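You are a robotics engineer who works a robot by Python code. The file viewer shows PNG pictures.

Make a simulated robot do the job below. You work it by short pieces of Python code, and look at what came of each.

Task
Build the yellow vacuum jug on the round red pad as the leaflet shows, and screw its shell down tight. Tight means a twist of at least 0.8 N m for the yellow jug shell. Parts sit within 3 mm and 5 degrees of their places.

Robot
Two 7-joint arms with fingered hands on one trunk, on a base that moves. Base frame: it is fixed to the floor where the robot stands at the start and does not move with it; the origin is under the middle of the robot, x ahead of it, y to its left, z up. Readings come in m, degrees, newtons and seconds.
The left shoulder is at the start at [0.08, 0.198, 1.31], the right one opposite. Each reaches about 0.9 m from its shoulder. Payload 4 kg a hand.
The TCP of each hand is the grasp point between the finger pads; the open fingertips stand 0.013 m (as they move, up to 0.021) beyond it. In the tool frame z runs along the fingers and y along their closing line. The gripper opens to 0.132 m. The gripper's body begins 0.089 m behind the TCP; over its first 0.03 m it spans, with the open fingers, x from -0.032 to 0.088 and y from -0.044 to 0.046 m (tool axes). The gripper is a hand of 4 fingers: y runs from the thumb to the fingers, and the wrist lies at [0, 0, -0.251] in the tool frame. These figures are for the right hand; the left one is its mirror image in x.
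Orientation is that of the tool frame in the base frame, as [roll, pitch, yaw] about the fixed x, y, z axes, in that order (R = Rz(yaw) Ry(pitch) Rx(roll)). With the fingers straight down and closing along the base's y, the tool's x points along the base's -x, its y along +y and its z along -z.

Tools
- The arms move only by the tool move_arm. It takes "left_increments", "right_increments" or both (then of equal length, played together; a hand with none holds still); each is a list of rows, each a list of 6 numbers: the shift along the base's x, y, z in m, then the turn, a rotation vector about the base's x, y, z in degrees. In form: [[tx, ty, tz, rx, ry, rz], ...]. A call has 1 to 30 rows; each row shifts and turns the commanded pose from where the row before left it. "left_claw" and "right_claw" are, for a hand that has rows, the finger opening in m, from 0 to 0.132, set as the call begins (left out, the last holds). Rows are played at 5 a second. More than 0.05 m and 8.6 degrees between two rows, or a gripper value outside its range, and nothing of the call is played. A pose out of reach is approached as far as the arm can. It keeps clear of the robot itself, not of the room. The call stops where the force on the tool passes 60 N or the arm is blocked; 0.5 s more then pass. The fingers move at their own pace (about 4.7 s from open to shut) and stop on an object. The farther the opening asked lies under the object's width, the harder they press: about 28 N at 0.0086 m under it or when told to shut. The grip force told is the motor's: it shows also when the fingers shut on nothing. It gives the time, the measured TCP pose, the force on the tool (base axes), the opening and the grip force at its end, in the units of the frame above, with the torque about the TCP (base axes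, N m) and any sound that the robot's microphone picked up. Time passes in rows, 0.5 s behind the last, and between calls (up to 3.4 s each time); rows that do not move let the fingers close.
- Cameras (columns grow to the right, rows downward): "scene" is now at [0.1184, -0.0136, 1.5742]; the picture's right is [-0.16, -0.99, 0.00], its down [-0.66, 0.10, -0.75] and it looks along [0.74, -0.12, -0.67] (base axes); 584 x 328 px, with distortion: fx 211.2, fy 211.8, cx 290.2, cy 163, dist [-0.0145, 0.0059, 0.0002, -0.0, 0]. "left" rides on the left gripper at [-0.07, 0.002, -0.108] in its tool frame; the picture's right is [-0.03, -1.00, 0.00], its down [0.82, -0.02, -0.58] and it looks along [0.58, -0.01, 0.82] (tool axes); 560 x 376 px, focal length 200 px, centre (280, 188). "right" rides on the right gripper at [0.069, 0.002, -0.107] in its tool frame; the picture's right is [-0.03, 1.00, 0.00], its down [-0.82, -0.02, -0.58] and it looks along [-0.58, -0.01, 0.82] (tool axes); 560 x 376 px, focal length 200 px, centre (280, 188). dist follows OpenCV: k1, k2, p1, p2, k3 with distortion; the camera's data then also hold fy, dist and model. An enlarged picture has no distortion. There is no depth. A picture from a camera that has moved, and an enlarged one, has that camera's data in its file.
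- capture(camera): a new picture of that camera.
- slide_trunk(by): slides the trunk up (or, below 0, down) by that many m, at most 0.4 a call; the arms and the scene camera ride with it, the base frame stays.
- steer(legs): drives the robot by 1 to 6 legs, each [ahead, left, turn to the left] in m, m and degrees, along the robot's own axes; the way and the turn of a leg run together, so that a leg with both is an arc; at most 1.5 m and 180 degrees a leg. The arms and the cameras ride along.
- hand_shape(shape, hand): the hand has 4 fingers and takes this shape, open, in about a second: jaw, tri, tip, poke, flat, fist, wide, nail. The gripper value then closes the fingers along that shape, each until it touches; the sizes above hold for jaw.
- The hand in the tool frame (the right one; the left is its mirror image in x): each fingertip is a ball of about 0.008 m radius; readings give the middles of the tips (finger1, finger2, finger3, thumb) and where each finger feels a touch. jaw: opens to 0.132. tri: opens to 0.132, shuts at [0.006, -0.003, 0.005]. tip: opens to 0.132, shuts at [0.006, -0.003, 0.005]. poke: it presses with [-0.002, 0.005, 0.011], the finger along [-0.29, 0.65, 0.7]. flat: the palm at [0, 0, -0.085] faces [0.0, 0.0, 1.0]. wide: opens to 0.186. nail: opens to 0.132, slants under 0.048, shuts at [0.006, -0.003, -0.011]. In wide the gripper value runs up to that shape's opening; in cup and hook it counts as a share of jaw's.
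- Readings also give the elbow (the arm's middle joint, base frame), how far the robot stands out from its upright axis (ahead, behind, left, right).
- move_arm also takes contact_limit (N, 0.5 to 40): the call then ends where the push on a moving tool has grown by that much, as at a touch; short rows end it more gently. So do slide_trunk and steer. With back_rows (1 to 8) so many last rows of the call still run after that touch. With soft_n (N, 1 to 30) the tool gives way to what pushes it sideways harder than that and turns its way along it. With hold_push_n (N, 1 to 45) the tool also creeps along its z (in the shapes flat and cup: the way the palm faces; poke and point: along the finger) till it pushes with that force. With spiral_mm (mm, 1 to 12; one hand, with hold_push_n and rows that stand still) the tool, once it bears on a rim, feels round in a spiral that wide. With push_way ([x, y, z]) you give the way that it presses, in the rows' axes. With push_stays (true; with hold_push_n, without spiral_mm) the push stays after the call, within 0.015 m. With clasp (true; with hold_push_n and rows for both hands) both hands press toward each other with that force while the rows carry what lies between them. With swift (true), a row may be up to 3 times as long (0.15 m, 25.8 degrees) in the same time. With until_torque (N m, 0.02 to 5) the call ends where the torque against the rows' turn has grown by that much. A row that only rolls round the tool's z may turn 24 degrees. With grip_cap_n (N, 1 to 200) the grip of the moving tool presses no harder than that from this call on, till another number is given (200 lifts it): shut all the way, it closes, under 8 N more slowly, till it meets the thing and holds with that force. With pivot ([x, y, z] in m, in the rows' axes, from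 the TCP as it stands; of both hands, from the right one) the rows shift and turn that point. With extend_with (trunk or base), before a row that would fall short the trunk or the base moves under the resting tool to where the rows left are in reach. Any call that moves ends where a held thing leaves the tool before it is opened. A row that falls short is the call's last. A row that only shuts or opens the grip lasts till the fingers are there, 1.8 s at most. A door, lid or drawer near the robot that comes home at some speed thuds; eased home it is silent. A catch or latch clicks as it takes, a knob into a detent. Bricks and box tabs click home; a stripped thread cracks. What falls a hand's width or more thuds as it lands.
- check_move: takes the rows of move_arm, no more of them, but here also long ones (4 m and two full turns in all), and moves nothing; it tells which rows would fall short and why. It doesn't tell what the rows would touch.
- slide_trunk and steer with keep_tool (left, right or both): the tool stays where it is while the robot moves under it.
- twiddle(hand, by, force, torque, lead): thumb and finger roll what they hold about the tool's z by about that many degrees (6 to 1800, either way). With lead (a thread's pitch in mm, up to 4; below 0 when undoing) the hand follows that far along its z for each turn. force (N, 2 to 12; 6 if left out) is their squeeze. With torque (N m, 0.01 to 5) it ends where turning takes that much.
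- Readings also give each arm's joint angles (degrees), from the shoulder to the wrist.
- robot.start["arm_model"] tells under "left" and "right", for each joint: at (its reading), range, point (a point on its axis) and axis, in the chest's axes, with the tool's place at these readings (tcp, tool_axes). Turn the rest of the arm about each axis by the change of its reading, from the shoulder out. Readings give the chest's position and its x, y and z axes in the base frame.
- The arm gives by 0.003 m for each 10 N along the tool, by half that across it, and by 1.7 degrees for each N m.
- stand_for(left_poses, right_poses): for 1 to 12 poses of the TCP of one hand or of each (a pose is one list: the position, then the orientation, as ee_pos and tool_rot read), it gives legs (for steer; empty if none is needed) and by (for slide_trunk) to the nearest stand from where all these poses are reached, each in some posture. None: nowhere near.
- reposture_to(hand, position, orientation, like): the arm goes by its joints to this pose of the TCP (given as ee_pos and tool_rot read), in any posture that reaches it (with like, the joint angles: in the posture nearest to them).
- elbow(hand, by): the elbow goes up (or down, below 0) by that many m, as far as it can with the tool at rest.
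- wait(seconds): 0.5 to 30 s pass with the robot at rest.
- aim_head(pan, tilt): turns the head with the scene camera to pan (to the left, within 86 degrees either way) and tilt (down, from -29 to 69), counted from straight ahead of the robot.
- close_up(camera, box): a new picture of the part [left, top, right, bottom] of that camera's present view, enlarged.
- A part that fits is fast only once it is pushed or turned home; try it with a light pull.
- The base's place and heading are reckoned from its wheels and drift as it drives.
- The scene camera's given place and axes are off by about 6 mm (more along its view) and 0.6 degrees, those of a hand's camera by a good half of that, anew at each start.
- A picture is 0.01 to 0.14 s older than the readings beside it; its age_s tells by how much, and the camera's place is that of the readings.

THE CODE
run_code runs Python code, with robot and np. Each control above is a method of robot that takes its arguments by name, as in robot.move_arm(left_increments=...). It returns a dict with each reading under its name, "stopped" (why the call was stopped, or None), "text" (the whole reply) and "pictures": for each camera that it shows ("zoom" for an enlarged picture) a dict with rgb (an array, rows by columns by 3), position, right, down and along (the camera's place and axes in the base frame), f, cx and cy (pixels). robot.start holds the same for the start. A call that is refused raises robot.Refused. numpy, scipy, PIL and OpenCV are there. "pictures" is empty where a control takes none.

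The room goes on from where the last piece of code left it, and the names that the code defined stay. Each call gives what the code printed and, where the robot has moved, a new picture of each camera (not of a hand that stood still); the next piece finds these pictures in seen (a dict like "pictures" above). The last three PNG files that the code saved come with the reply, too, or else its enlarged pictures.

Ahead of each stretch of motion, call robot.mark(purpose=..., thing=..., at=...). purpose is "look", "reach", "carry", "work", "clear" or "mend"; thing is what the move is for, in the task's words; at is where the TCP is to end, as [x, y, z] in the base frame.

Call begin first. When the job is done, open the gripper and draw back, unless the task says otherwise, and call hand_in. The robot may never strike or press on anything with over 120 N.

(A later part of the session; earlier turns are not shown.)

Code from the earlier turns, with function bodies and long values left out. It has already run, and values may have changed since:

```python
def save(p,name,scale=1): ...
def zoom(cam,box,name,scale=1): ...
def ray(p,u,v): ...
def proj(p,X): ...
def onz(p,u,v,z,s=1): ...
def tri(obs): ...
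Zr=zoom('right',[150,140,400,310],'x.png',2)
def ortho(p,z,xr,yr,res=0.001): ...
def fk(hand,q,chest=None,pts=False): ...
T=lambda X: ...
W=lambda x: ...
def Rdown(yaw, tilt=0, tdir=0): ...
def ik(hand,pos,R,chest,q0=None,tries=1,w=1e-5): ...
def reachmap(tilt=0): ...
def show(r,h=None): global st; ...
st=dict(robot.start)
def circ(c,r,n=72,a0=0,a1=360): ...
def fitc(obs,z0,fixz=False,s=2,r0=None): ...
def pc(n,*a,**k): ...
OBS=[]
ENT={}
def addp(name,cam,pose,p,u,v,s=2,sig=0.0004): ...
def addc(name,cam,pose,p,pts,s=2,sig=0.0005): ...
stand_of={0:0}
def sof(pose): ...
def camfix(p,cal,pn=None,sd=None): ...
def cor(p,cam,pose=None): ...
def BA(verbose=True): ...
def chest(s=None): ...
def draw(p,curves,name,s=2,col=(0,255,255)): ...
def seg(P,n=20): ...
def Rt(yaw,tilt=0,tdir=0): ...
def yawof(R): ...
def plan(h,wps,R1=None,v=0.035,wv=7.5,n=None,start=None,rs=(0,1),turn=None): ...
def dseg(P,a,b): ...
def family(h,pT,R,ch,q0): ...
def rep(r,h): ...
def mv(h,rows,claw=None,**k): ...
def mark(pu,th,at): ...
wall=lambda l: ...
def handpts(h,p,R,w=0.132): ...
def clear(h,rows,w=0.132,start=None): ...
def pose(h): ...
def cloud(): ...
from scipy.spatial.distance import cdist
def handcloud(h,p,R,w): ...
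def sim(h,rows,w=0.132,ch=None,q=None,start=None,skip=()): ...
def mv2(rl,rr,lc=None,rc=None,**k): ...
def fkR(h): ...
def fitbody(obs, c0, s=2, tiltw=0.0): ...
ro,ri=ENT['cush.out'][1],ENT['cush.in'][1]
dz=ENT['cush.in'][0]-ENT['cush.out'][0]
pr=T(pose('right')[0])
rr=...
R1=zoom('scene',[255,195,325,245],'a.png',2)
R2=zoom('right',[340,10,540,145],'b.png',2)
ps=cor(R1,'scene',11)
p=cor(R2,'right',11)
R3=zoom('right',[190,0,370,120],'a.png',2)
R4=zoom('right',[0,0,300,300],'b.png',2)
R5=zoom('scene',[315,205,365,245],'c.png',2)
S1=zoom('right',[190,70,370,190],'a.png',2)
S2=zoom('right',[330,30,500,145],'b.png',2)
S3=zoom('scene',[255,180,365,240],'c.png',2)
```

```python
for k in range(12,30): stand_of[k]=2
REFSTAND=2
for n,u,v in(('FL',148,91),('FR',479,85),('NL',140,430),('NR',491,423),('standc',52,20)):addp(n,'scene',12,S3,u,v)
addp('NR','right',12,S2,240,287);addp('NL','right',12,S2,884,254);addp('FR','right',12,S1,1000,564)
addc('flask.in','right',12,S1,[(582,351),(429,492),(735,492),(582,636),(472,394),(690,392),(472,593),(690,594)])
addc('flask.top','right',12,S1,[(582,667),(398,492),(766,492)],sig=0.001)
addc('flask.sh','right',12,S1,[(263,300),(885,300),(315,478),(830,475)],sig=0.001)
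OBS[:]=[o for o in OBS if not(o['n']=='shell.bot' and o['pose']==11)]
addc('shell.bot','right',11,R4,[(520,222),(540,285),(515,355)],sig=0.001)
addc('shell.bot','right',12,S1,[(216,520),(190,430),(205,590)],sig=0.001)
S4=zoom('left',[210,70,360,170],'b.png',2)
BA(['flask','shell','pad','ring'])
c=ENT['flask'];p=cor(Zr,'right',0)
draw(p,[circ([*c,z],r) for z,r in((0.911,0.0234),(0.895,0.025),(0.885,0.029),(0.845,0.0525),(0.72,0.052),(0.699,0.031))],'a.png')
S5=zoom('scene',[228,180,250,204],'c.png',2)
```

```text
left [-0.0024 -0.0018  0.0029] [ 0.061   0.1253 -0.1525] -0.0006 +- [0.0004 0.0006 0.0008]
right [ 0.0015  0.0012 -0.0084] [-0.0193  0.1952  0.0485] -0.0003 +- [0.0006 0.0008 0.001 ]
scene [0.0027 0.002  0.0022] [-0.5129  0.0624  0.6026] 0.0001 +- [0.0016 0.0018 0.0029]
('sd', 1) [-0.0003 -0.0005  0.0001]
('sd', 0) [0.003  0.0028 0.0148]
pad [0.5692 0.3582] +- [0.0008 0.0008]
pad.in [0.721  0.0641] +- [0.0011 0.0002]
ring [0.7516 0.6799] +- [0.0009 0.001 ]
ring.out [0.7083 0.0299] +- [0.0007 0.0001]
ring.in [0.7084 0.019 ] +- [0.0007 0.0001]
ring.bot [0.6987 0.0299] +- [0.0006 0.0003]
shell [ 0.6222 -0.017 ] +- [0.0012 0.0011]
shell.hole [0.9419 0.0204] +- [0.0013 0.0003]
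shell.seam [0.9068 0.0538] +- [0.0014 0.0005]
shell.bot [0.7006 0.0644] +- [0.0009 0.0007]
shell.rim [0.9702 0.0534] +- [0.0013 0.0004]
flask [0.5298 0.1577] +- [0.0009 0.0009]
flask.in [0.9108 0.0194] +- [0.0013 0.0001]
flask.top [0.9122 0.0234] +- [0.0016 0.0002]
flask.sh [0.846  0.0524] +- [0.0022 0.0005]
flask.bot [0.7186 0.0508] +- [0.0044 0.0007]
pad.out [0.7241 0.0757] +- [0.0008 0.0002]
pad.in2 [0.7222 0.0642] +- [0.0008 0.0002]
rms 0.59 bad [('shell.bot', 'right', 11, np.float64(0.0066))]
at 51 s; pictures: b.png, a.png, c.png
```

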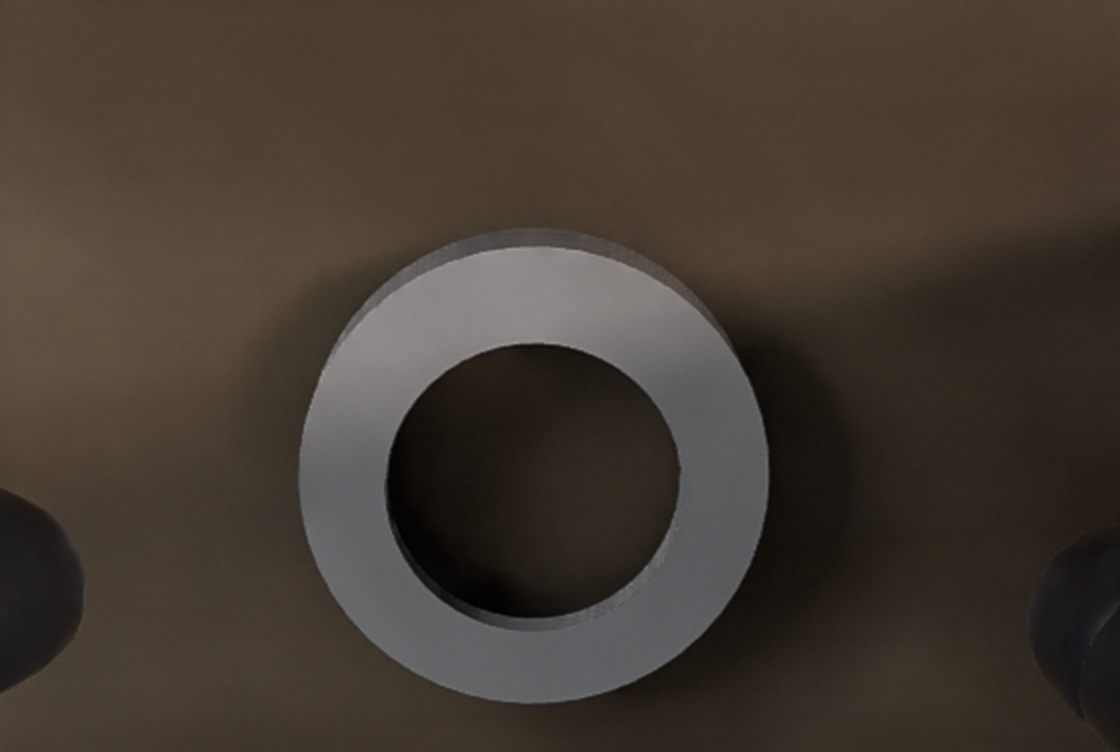

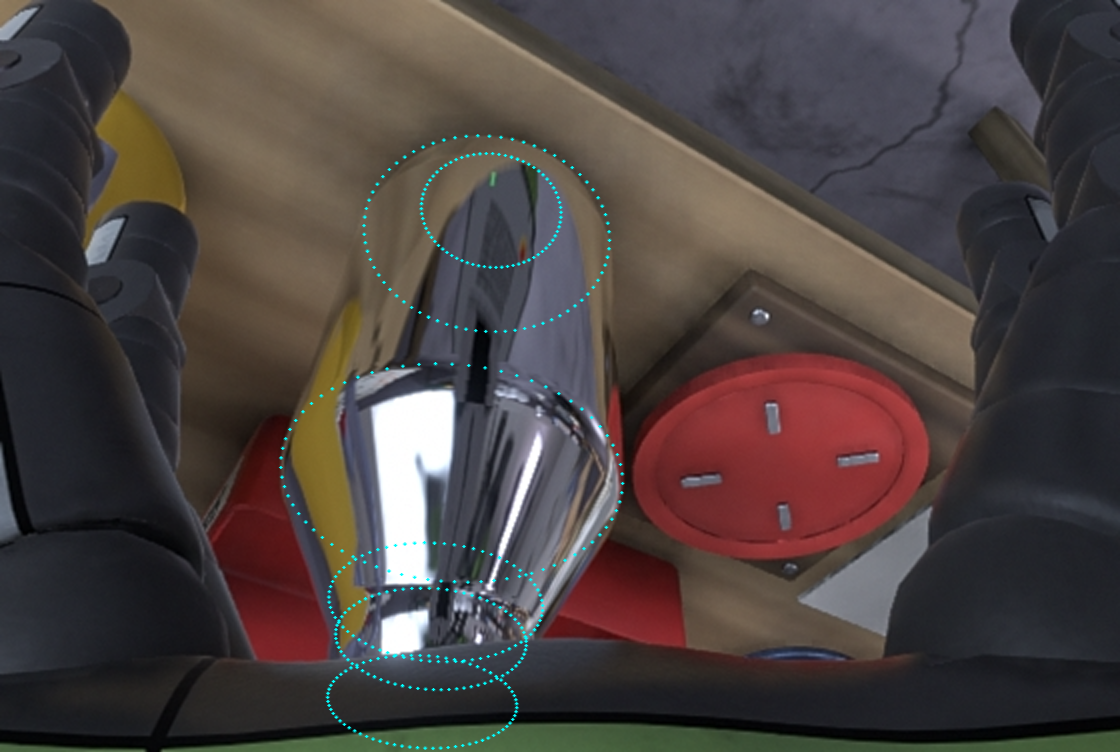

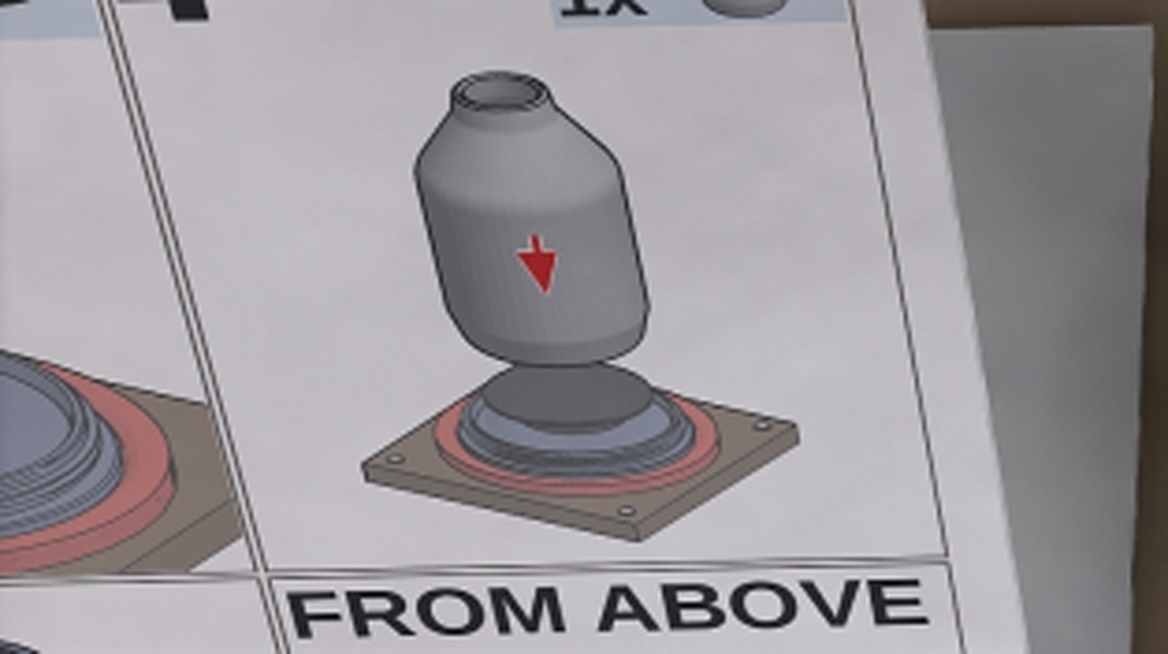

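```python
addc('ring.out','left',12,S4,[(534,246),(299,476),(769,474),(534,703)]);addc('ring.in','left',12,S4,[(534,343),(385,487),(683,487),(534,631)])
OBS[:]=[o for o in OBS if not(o['n']=='shell.bot' and o['pose']==11)]
BA(['ring','flask'])
RG=T(np.r_[ENT['ring'],0])[:2];FL_=T(np.r_[ENT['flask'],0])[:2]
print(st['left_fingertips'])
FLK=None
rr=np.r_[plan('right',[(*FL_,0.905)],Rt(0),n=5),plan('right',[(*FL_,0.839)],n=6,start=(W((*FL_,0.905)),Rt(0)))]
rr[:,2]=np.array([2,4,6,8,11,14,16,16,14,9,4])/104*rr[:,2].sum()
rl=plan('left',[(*RG,0.75),(*RG,0.7195)],Rt(179),n=len(rr))
sim('right',rr,0.128);sim('left',rl,0.078)
mark('reach','glass flask',(*FL_,0.839))
mv2(rl,rr,rc=0.128,lc=0.07)
U1=zoom('right',[130,90,430,290],'a.png',2)
U2=zoom('left',[190,95,370,215],'b.png',2)
```

```text
left [-0.0024 -0.0015  0.0025] [ 0.0584  0.1273 -0.1522] -0.001 +- [0.0004 0.0006 0.0008]
right [ 0.0016  0.0016 -0.0092] [-0.0338  0.1866  0.0256] 0.0003 +- [0.0006 0.0008 0.001 ]
scene [0.0023 0.0018 0.0021] [-0.5063  0.0778  0.5882] -0.0004 +- [0.0016 0.0018 0.0029]
('sd', 1) [ 0.0001 -0.0003  0.0006]
('sd', 0) [0.0037 0.0031 0.0158]
ring [0.7517 0.6807] +- [0.0006 0.0006]
ring.out [0.7086 0.0299] +- [0.0007 0.0001]
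ring.in [0.7087 0.019 ] +- [0.0007 0.0001]
ring.bot [0.6989 0.0298] +- [0.0006 0.0003]
flask [0.5301 0.1581] +- [0.0008 0.0009]
flask.in [0.9112 0.0195] +- [0.0013 0.0001]
flask.top [0.9126 0.0234] +- [0.0016 0.0002]
flask.sh [0.8465 0.0524] +- [0.0022 0.0005]
flask.bot [0.7188 0.0508] +- [0.0044 0.0007]
rms 0.55 bad []
[[-0.0179, 0.0468, 0.005], [0.0181, 0.0471, 0.0047], [0.0179, -0.047, 0.0051], [-0.0184, -0.0466, 0.0049]]
right 11 rows; end [0.5301 0.1581 0.839 ] [ -6. -45.  32. 101. 146. 108.  63.] {'ik': (-0.0, 10), 'shell hand': (0.047, 10)}
left 11 rows; end [0.7517 0.6807 0.7195] [ 19.  26.   2.  36. 159.  74.  48.] {'ik': (-0.0, 10), 'leaf hand': (0.047, 0), 'leaf arm': (0.02, 10), 'vase hand': (0.024, 3)}
>> left joints allow a turn about the tool's z of: [220.0, -120.0]
>> right joints allow a turn about the tool's z of: [110.0, -240.0]
>> stops so far: 1, the hardest at 95 N
left t 53.4 stop None pos [0.7536 0.6789 0.7194] fk [0.7533 0.6793 0.7204] yaw 178.8 z [-0.0018 -0.0017 -1.    ] 
  F [-1.2  0.3  0.8] M [-0.038 -0.015 -0.02 ] w 0.0698 grip 0.1 q [19.1, 25.5, 1.9, 35.9, 159.1, 74.6, 48.0] chest [0.2667 0.3309 1.4253] leaf 0.066
right t 53.4 stop None pos [0.5316 0.1583 0.8402] fk [0.5316 0.1582 0.8402] yaw 0.2 z [ 0.0017  0.     -1.    ] 
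  F [-0.5 -1.  -0.2] M [-0.042  0.007 -0.01 ] w 0.1285 grip 0.1 q [-6.3, -43.8, 30.2, 102.7, 145.6, 108.0, 62.5] chest [0.2667 0.3309 1.4253] leaf 0.362
at 53 s; pictures: scene, right, left, a.png, b.png
```

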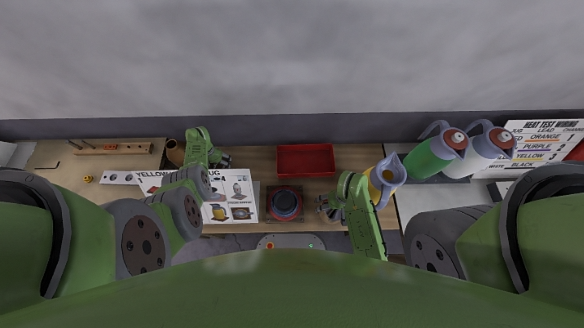

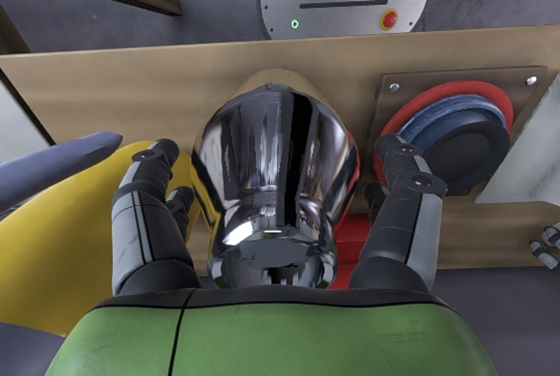

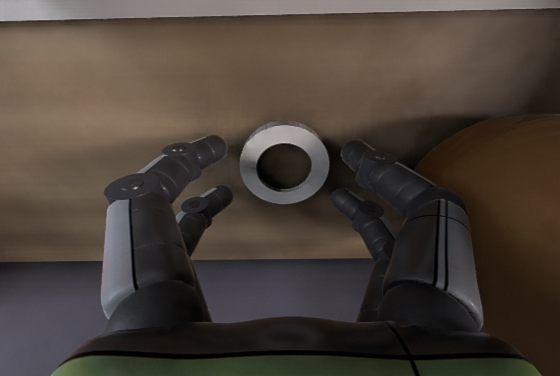

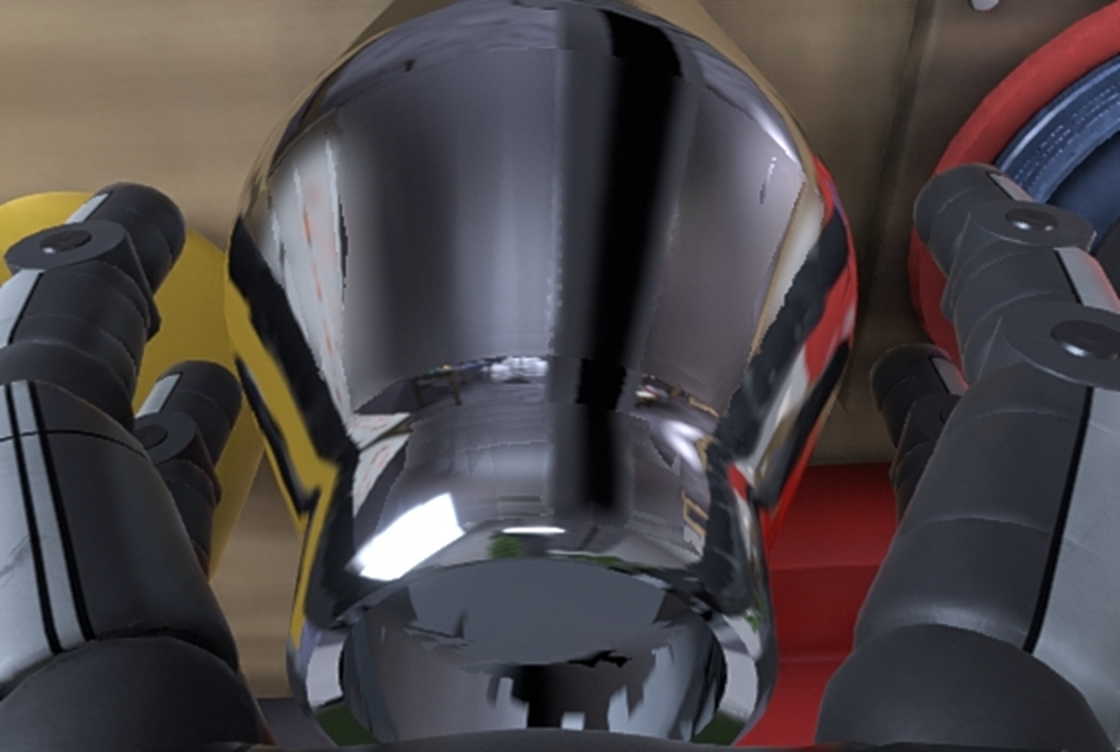

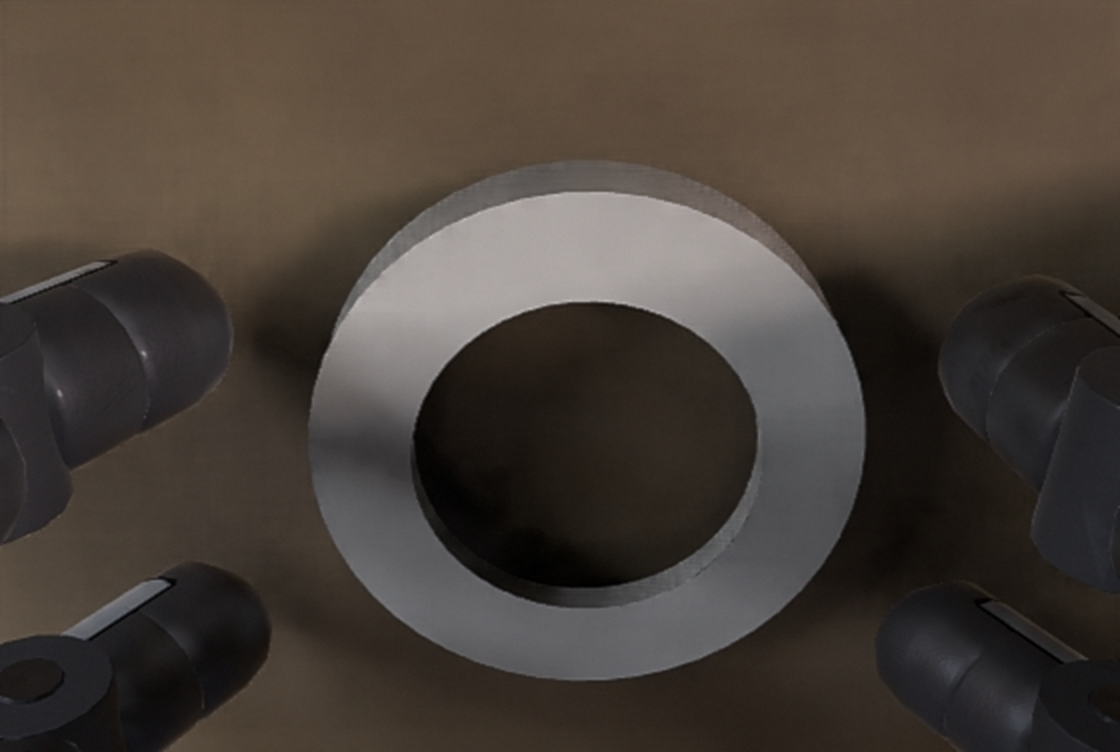

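```python
p=cor(U2,'left');x=fitbody([(p,0,0.0299,[(587,192),(308,435),(866,433),(585,681),(390,262),(785,262)]),(p,0,0.019,[(587,302),(410,456),(763,455),(586,608)])],(0.75,0.68,0.709),tiltw=1)
dl=x[:3]-T(st['left_ee_pos']);print('ring rel',dl)
p=cor(U1,'right');x=fitbody([(p,0,0.0195,[(530,558),(340,675),(724,665),(400,594),(660,585)]),(p,-0.0647,0.0524,[(225,300),(860,295)]),(p,0,0.0236,[(285,680),(779,660)])],(0.53,0.158,0.911),tiltw=1)
dr=x[:3]-T(st['right_ee_pos']);print('flask rel',dr)
draw(p,[circ(W([x[0],x[1],z]),r) for z,r in((0.911,0.0234),(0.846,0.0524),(0.834,0.0527))],'a.png')
```

```text
centre [0.7519 0.6807 0.708 ] tilt deg [ 0. -0.] err 8e-05
ring rel [-0.002   0.002  -0.0107]
centre [0.5288 0.1581 0.9115] tilt deg [-0.  0.] err 0.00041
flask rel [-0.0027 -0.0001  0.0714]
at 53 s; pictures: a.png
```

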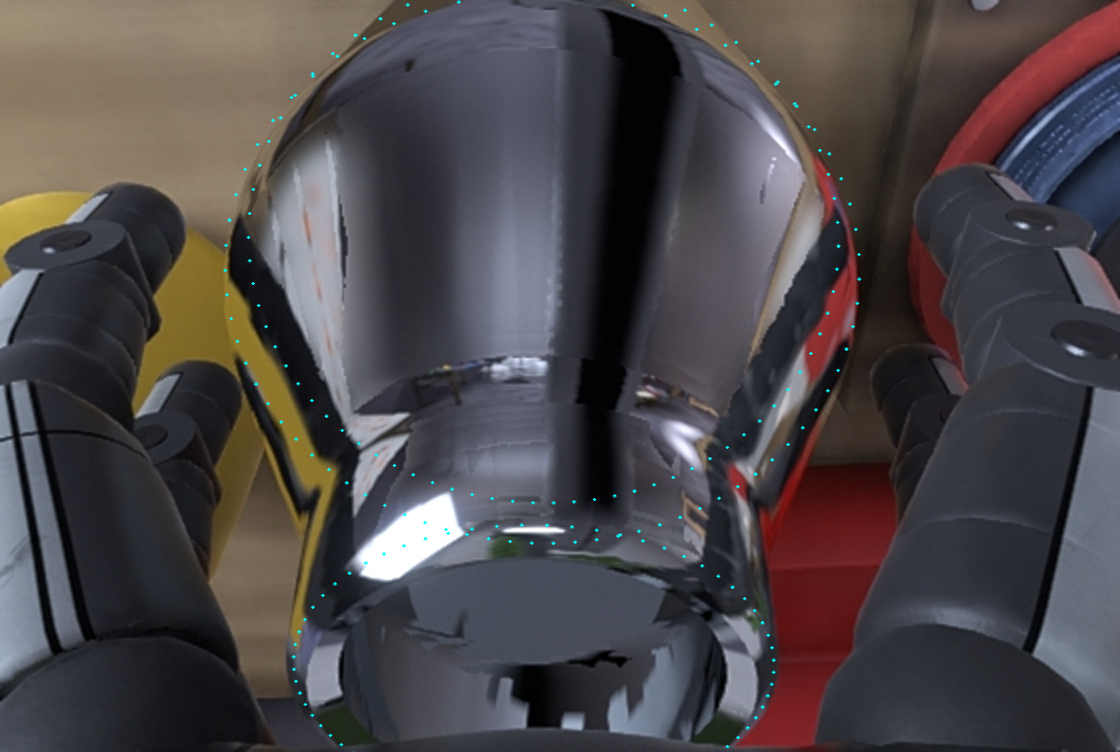

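```python
rl=np.array([np.r_[W([-0.0019,0.002,-0.003]),0,0,0]]+[[0,0,-0.0013,0,0,0]]*6)
rr=np.zeros_like(rl);rr[0,:3]=W([-0.002,0,-0.002])
mark('reach','glass flask and white ring',(*FL_,0.838))
mv2(rl,rr,rc=0.112,lc=0.062,contact_limit=3)
print(st['left_fingertips'])
```

```text
>> left_touch: [[-0.0173, 0.0401, 0.015], [0.0186, 0.0409, 0.0148], [0.0191, -0.0401, 0.0146], -]
>> left joints allow a turn about the tool's z of: [220.0, -120.0]
>> right joints allow a turn about the tool's z of: [110.0, -240.0]
>> stops so far: 1, the hardest at 95 N
>> stopped in row 5 (left hand): the force on the tool changed by as much as was asked; the commanded pose now lies on the row's line, as far along as the tool got
left t 55.0 stop stopped in row 5 (left hand): the force on the tool changed by as much as was asked; the commanded pose now lies on the row's line, as far along as the tool got pos [0.7509 0.6815 0.7159] fk [0.7513 0.6813 0.7166] yaw 178.9 z [-0. -0. -1.] 
  F [-0.   0.2  2. ] M [-0.106  0.011 -0.04 ] w 0.0619 grip 0.1 q [19.5, 26.3, 1.1, 34.8, 159.7, 73.2, 47.9] chest [0.2664 0.3308 1.4253] leaf 0.064
right t 55.0 stop stopped in row 5 (left hand): the force on the tool changed by as much as was asked; the commanded pose now lies on the row's line, as far along as the tool got pos [0.529  0.1594 0.8367] fk [0.5287 0.1583 0.8381] yaw 0.2 z [ 0.0017  0.     -1.    ] 
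  F [ 0.7  0.1 -0.4] M [ 0.001 -0.036  0.01 ] w 0.1105 grip 0.1 q [-6.5, -44.0, 29.8, 102.8, 145.9, 107.3, 63.1] chest [0.2664 0.3308 1.4253] leaf 0.361
[[-0.018, 0.0396, 0.0051], [0.018, 0.0402, 0.0057], [0.0181, -0.0385, 0.0053], [-0.0185, -0.0395, 0.0059]]
at 55 s; pictures: scene, right, left
```

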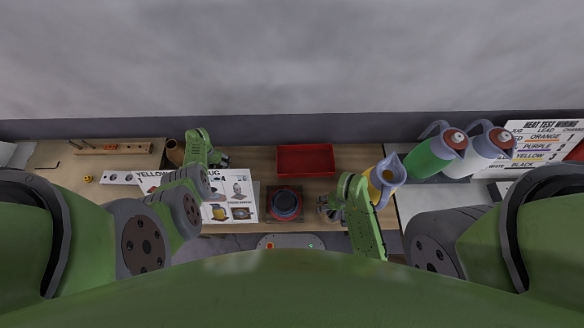

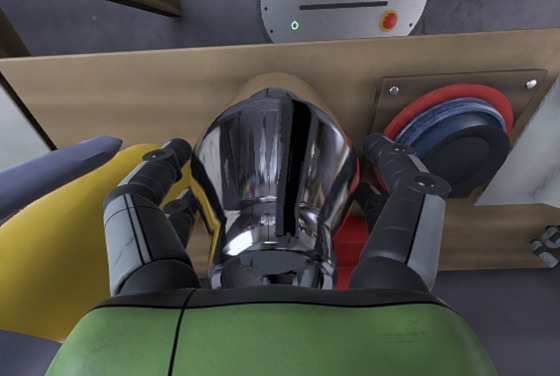

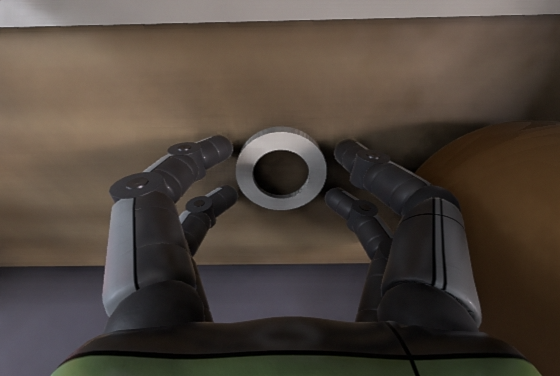

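```python
mv2(np.zeros((5,6)),np.zeros((5,6)),rc=0.086,lc=0.036,grip_cap_n=12)
pick_flask=pose('right');pick_ring=pose('left')
V1=zoom('right',[130,90,430,290],'a.png',2)
V2=zoom('left',[190,95,370,215],'b.png',2)
```

```text
>> left_mean force: [-0.49, -0.59, 1.76]
>> left_touch: [[-0.0167, 0.027, 0.0056], [0.0152, 0.0256, 0.005], [0.0156, -0.0243, 0.0054], [-0.0162, -0.0244, 0.0053]]
>> right_mean force: [-0.22, -0.2, 0.4]
>> right_touch: [[0.0165, 0.0486, 0.0065], [-0.0176, 0.0484, 0.0075], [-0.0174, -0.0496, 0.0059], [0.0183, -0.049, 0.0031]]
>> left joints allow a turn about the tool's z of: [220.0, -120.0]
>> right joints allow a turn about the tool's z of: [110.0, -240.0]
>> stops so far: 1, the hardest at 95 N
left t 56.9 stop None pos [0.7506 0.6814 0.7153] fk [0.7503 0.6811 0.7156] yaw 178.9 z [ 0.      0.0017 -1.    ] 
  F [0.1 0.1 0. ] M [-0.03  -0.009  0.03 ] w 0.0426 grip 11.9 q [19.5, 26.4, 0.9, 34.7, 159.7, 73.1, 48.0] chest [0.2666 0.3307 1.4253] leaf 0.064
right t 56.9 stop None pos [0.5286 0.1593 0.8368] fk [0.5279 0.1582 0.8377] yaw 0.2 z [ 0.0017  0.     -1.    ] 
  F [-0.1 -0.8  1.3] M [ 0.031 -0.027 -0.02 ] w 0.0954 grip 11.8 q [-6.5, -44.1, 29.8, 102.8, 145.9, 107.3, 63.0] chest [0.2666 0.3307 1.4253] leaf 0.362
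at 57 s; pictures: scene, right, left, a.png, b.png
```

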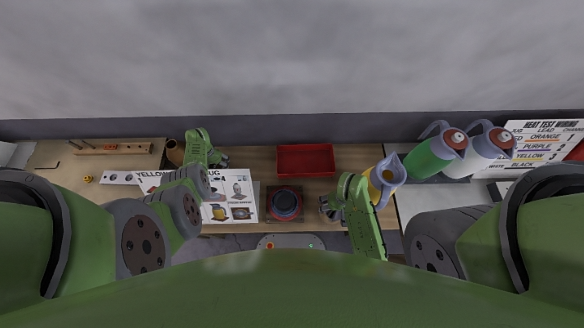

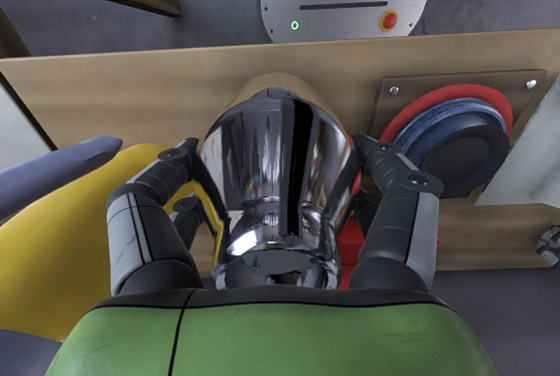

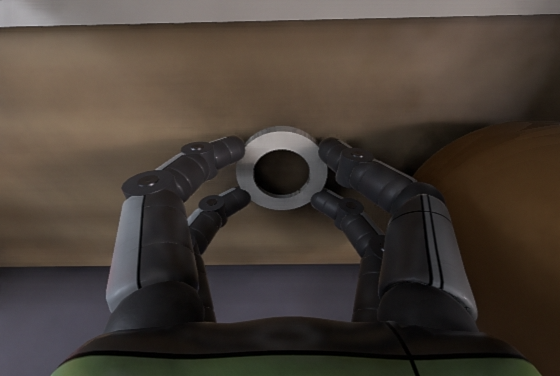

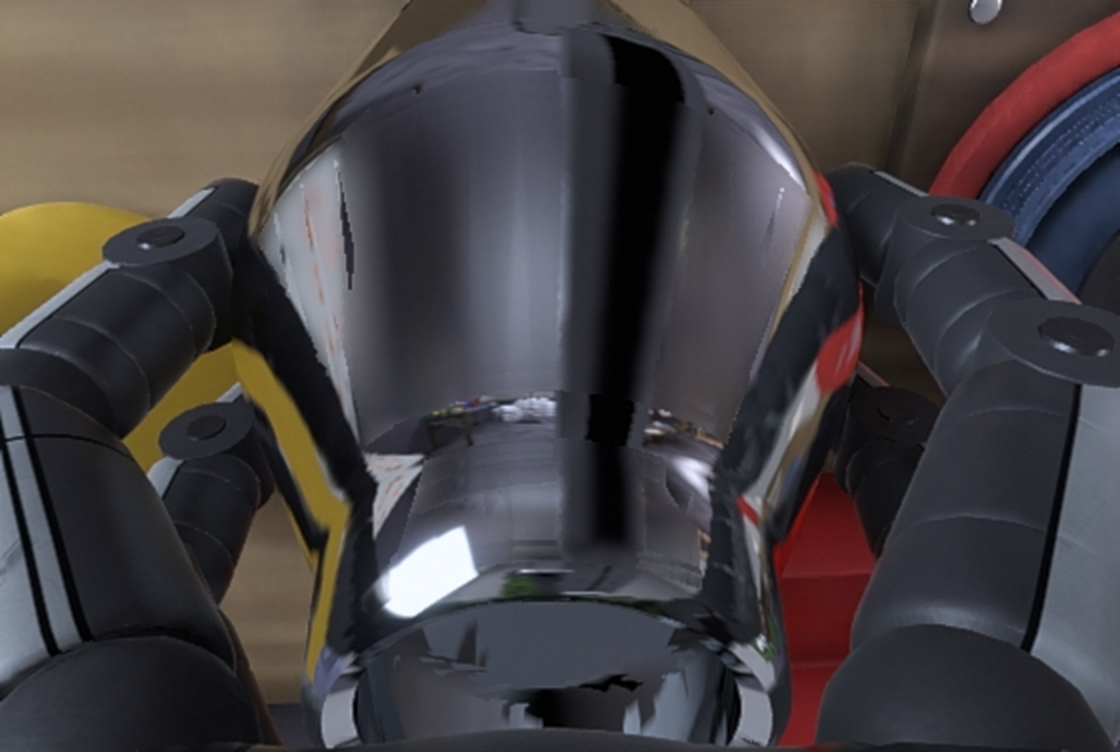

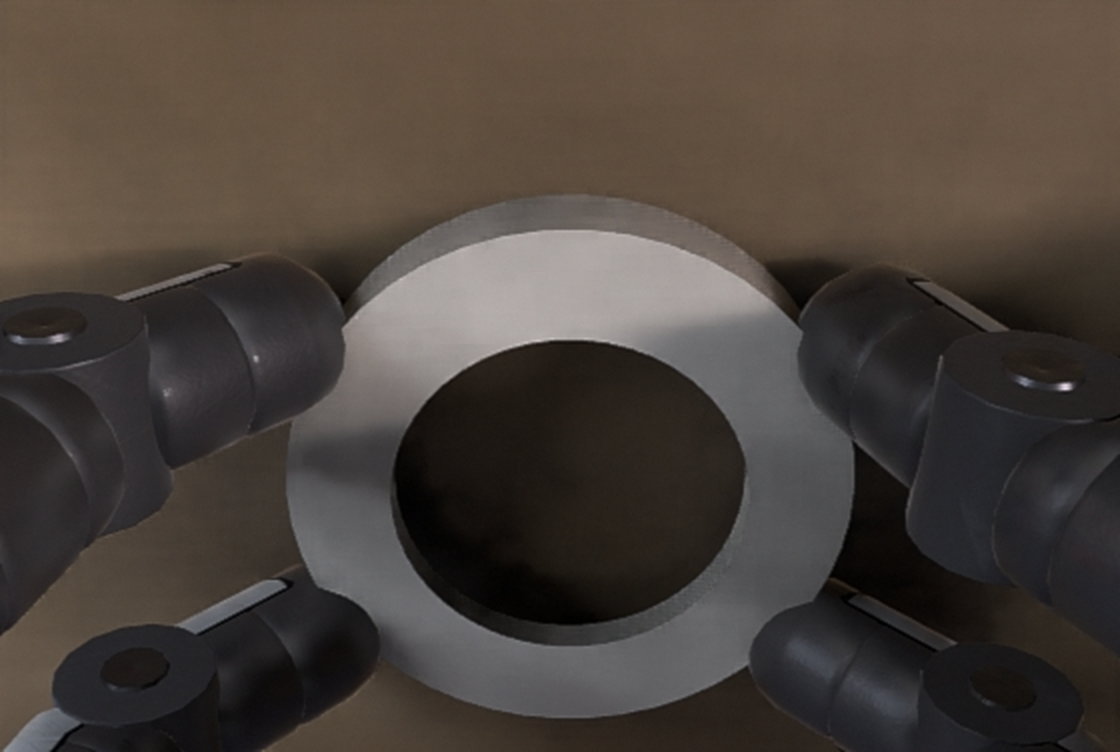

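```python
mark('carry','glass flask',(0.569,0.359,0.892))
up=np.array([[0,0,z,0,0,0] for z in(0.002,0.004,0.006,0.006)])
mv2(up,up)
V3=zoom('right',[130,90,430,290],'a.png',2)
V4=zoom('left',[190,95,370,215],'b.png',2)
V5=zoom('right',[505,215,560,275],'c.png',2)
```

```text
>> left_touch: [[-0.0167, 0.0275, 0.0051], [0.0157, 0.026, 0.0052], [0.0144, -0.0242, 0.0052], [-0.0156, -0.0241, 0.0047]]
>> right_touch: [[0.0168, 0.0476, 0.0071], [-0.0171, 0.0476, 0.0072], [-0.0168, -0.0498, 0.0066], [0.018, -0.0491, 0.0031]]
>> left joints allow a turn about the tool's z of: [220.0, -120.0]
>> right joints allow a turn about the tool's z of: [110.0, -240.0]
>> stops so far: 1, the hardest at 95 N
left t 58.3 stop None pos [0.7513 0.6812 0.7323] fk [0.7507 0.6808 0.7335] yaw 178.9 z [ 0.      0.0017 -1.    ] 
  F [-0.7  0.1 -0.4] M [-0.017  0.024  0.   ] w 0.0424 grip 12.3 q [19.4, 21.0, 5.7, 40.9, 157.2, 80.0, 45.7] chest [0.2669 0.3309 1.4253] leaf 0.069
right t 58.3 stop None pos [0.5287 0.1589 0.8554] fk [0.5284 0.1586 0.8559] yaw 0.2 z [ 0.0017  0.     -1.    ] 
  F [-0.5  0.2 -1.5] M [ 0.036  0.001 -0.01 ] w 0.0956 grip 11.5 q [-6.6, -45.7, 31.9, 105.1, 144.0, 111.1, 61.2] chest [0.2669 0.3309 1.4253] leaf 0.368
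at 58 s; pictures: scene, right, left, a.png, b.png, c.png
```

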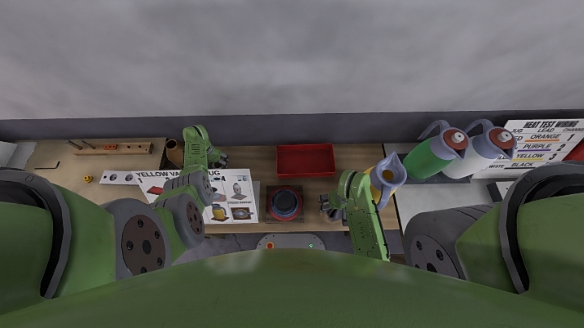

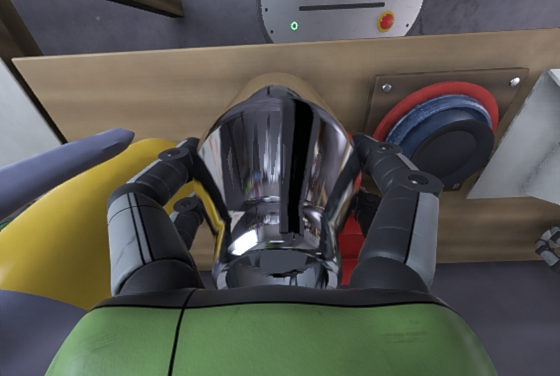

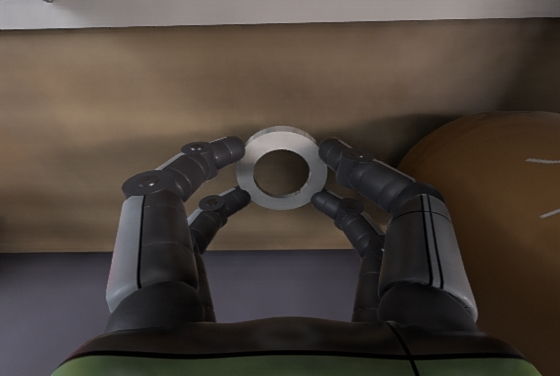

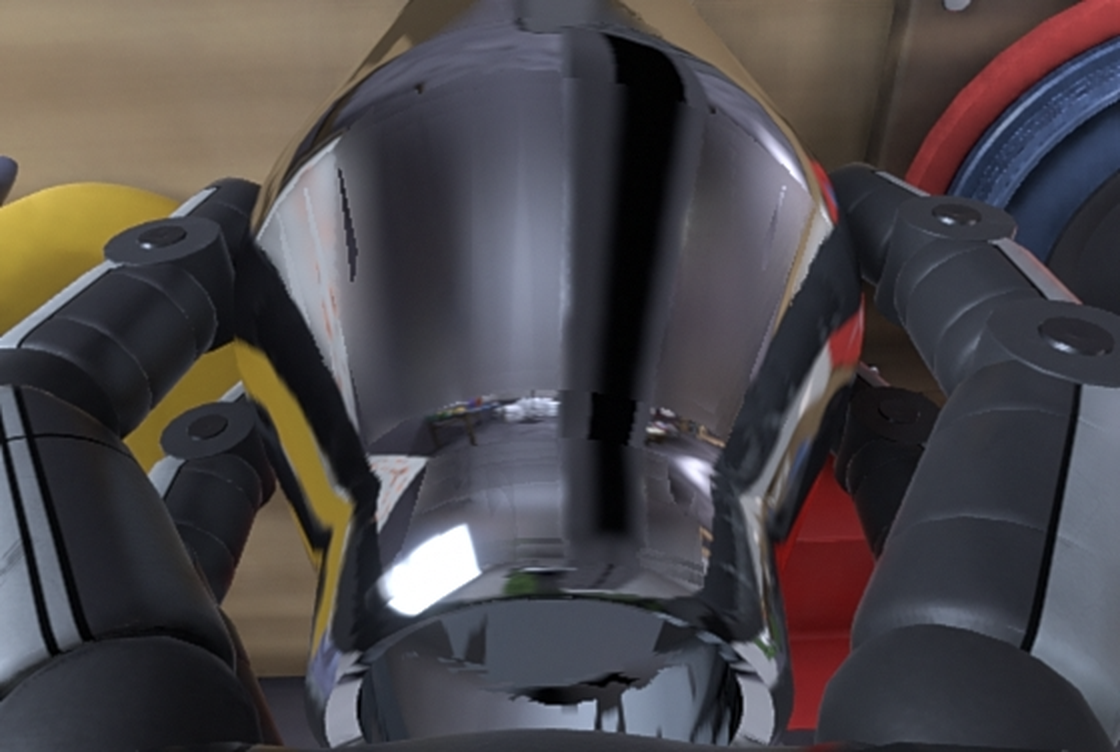

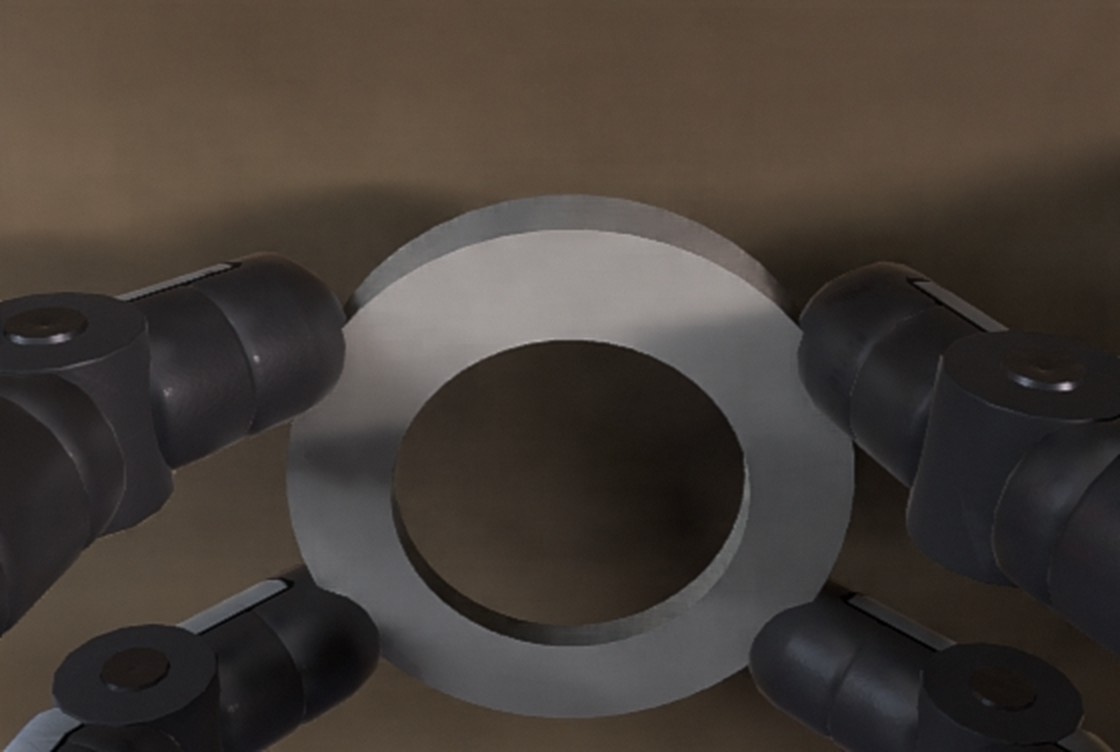

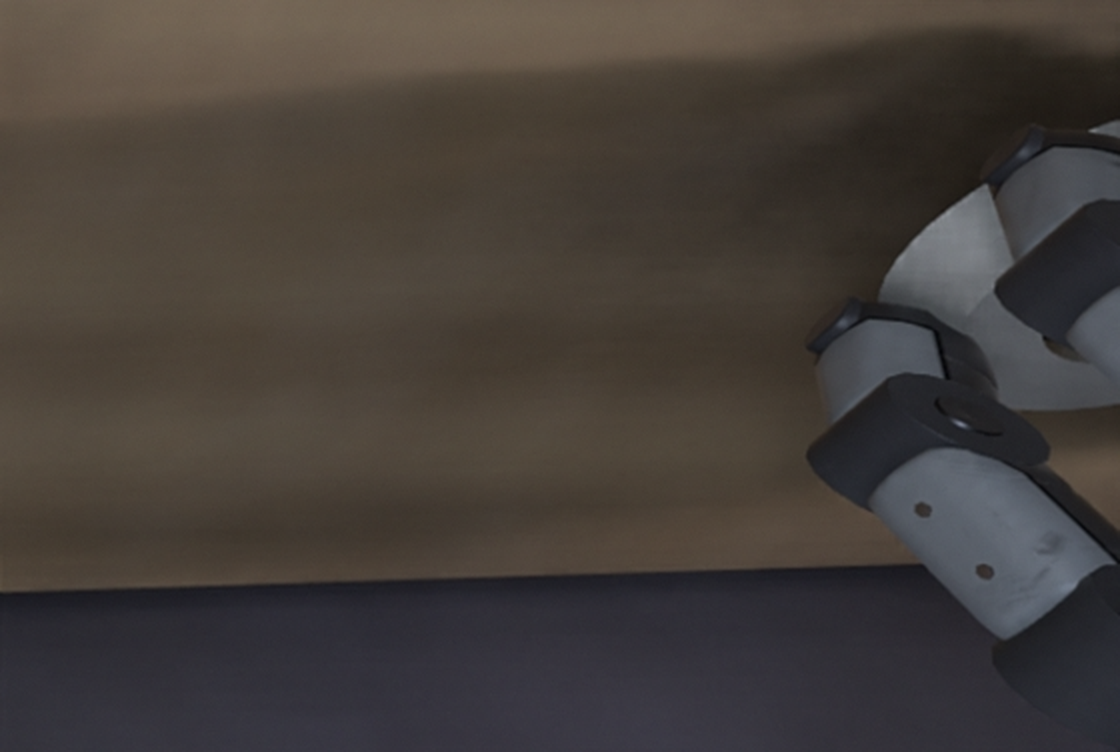

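```python
rr=plan('right',[(0.53,0.17,0.905),(0.548,0.26,0.925),(0.566,0.345,0.922),(0.5685,0.360,0.908)],pick_flask[1],v=0.024)
rl=plan('left',[(0.757,0.675,0.80),(0.76,0.655,0.92),(0.75,0.61,1.01)],None,n=len(rr))
sim('right',rr,0.1);a=sim.TR;sim('left',rl,0.045);b=sim.TR
print('between',min(round(cdist(np.r_[x[0],x[1]],np.r_[y[0],y[1]]).min(),2) for x,y in zip(a,b)))
print(T(fkR('right')[:,2]))
mv2(rl,rr)
print(T(fkR('right')[:,2]))
W1=zoom('right',[130,90,430,290],'a.png',2)
W2=zoom('right',[170,20,390,167],'b.png',2)
W3=zoom('scene',[245,180,325,232],'c.png',2)
```

```text
right 15 rows; end [0.5685 0.36   0.908 ] [-45. -23.  37.  90. 132. 132.  87.] {'ik': (-0.0, 14), 'leaf hand': (0.049, 14)}
left 15 rows; end [0.75 0.61 1.01] [ 10.  -9.  57.  66. 118. 150.  16.] {'wall arm': (0.058, 7), 'ik': (-0.0, 14), 'leaf hand': (0.033, 4), 'leaf arm': (0.028, 0), 'vase hand': (0.026, 1)}
between 0.18
[ 0.0022  0.0017 -1.    ]
>> left_touch: [[-0.0156, 0.0269, 0.0053], [0.015, 0.0259, 0.0064], [0.0153, -0.0234, 0.0055], [-0.0153, -0.0257, 0.0049]]
>> right_touch: [[0.0166, 0.048, 0.0071], [-0.0162, 0.0486, 0.0068], [-0.0166, -0.0492, 0.0059], [0.0181, -0.0495, 0.003]]
>> left joints allow a turn about the tool's z of: [200.0, -160.0]
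>> right joints allow a turn about the tool's z of: [90.0, -270.0]
>> stops so far: 1, the hardest at 95 N
left t 61.7 stop None pos [0.7506 0.6095 1.0105] fk [0.7497 0.6098 1.0099] yaw 178.8 z [ 0.      0.0017 -1.    ] 
  F [-0.1  0.2  0.4] M [-0.022 -0.003  0.   ] w 0.0427 grip 11.8 q [10.1, -8.7, 55.7, 67.2, 116.9, 151.4, 14.7] chest [0.2668 0.3315 1.4237] leaf 0.226
right t 61.7 stop None pos [0.5687 0.3604 0.9074] fk [0.5675 0.36   0.9065] yaw 0.2 z [ 0.     -0.0017 -1.    ] 
  F [-0.4 -0.3 -2.6] M [-0.022 -0.003 -0.03 ] w 0.0956 grip 11.9 q [-44.9, -22.8, 36.6, 91.1, 131.2, 132.6, 86.9] chest [0.2668 0.3315 1.4237] leaf 0.239
[-0.0002 -0.0016 -1.    ]
at 62 s; pictures: scene, right, left, a.png, b.png, c.png
```

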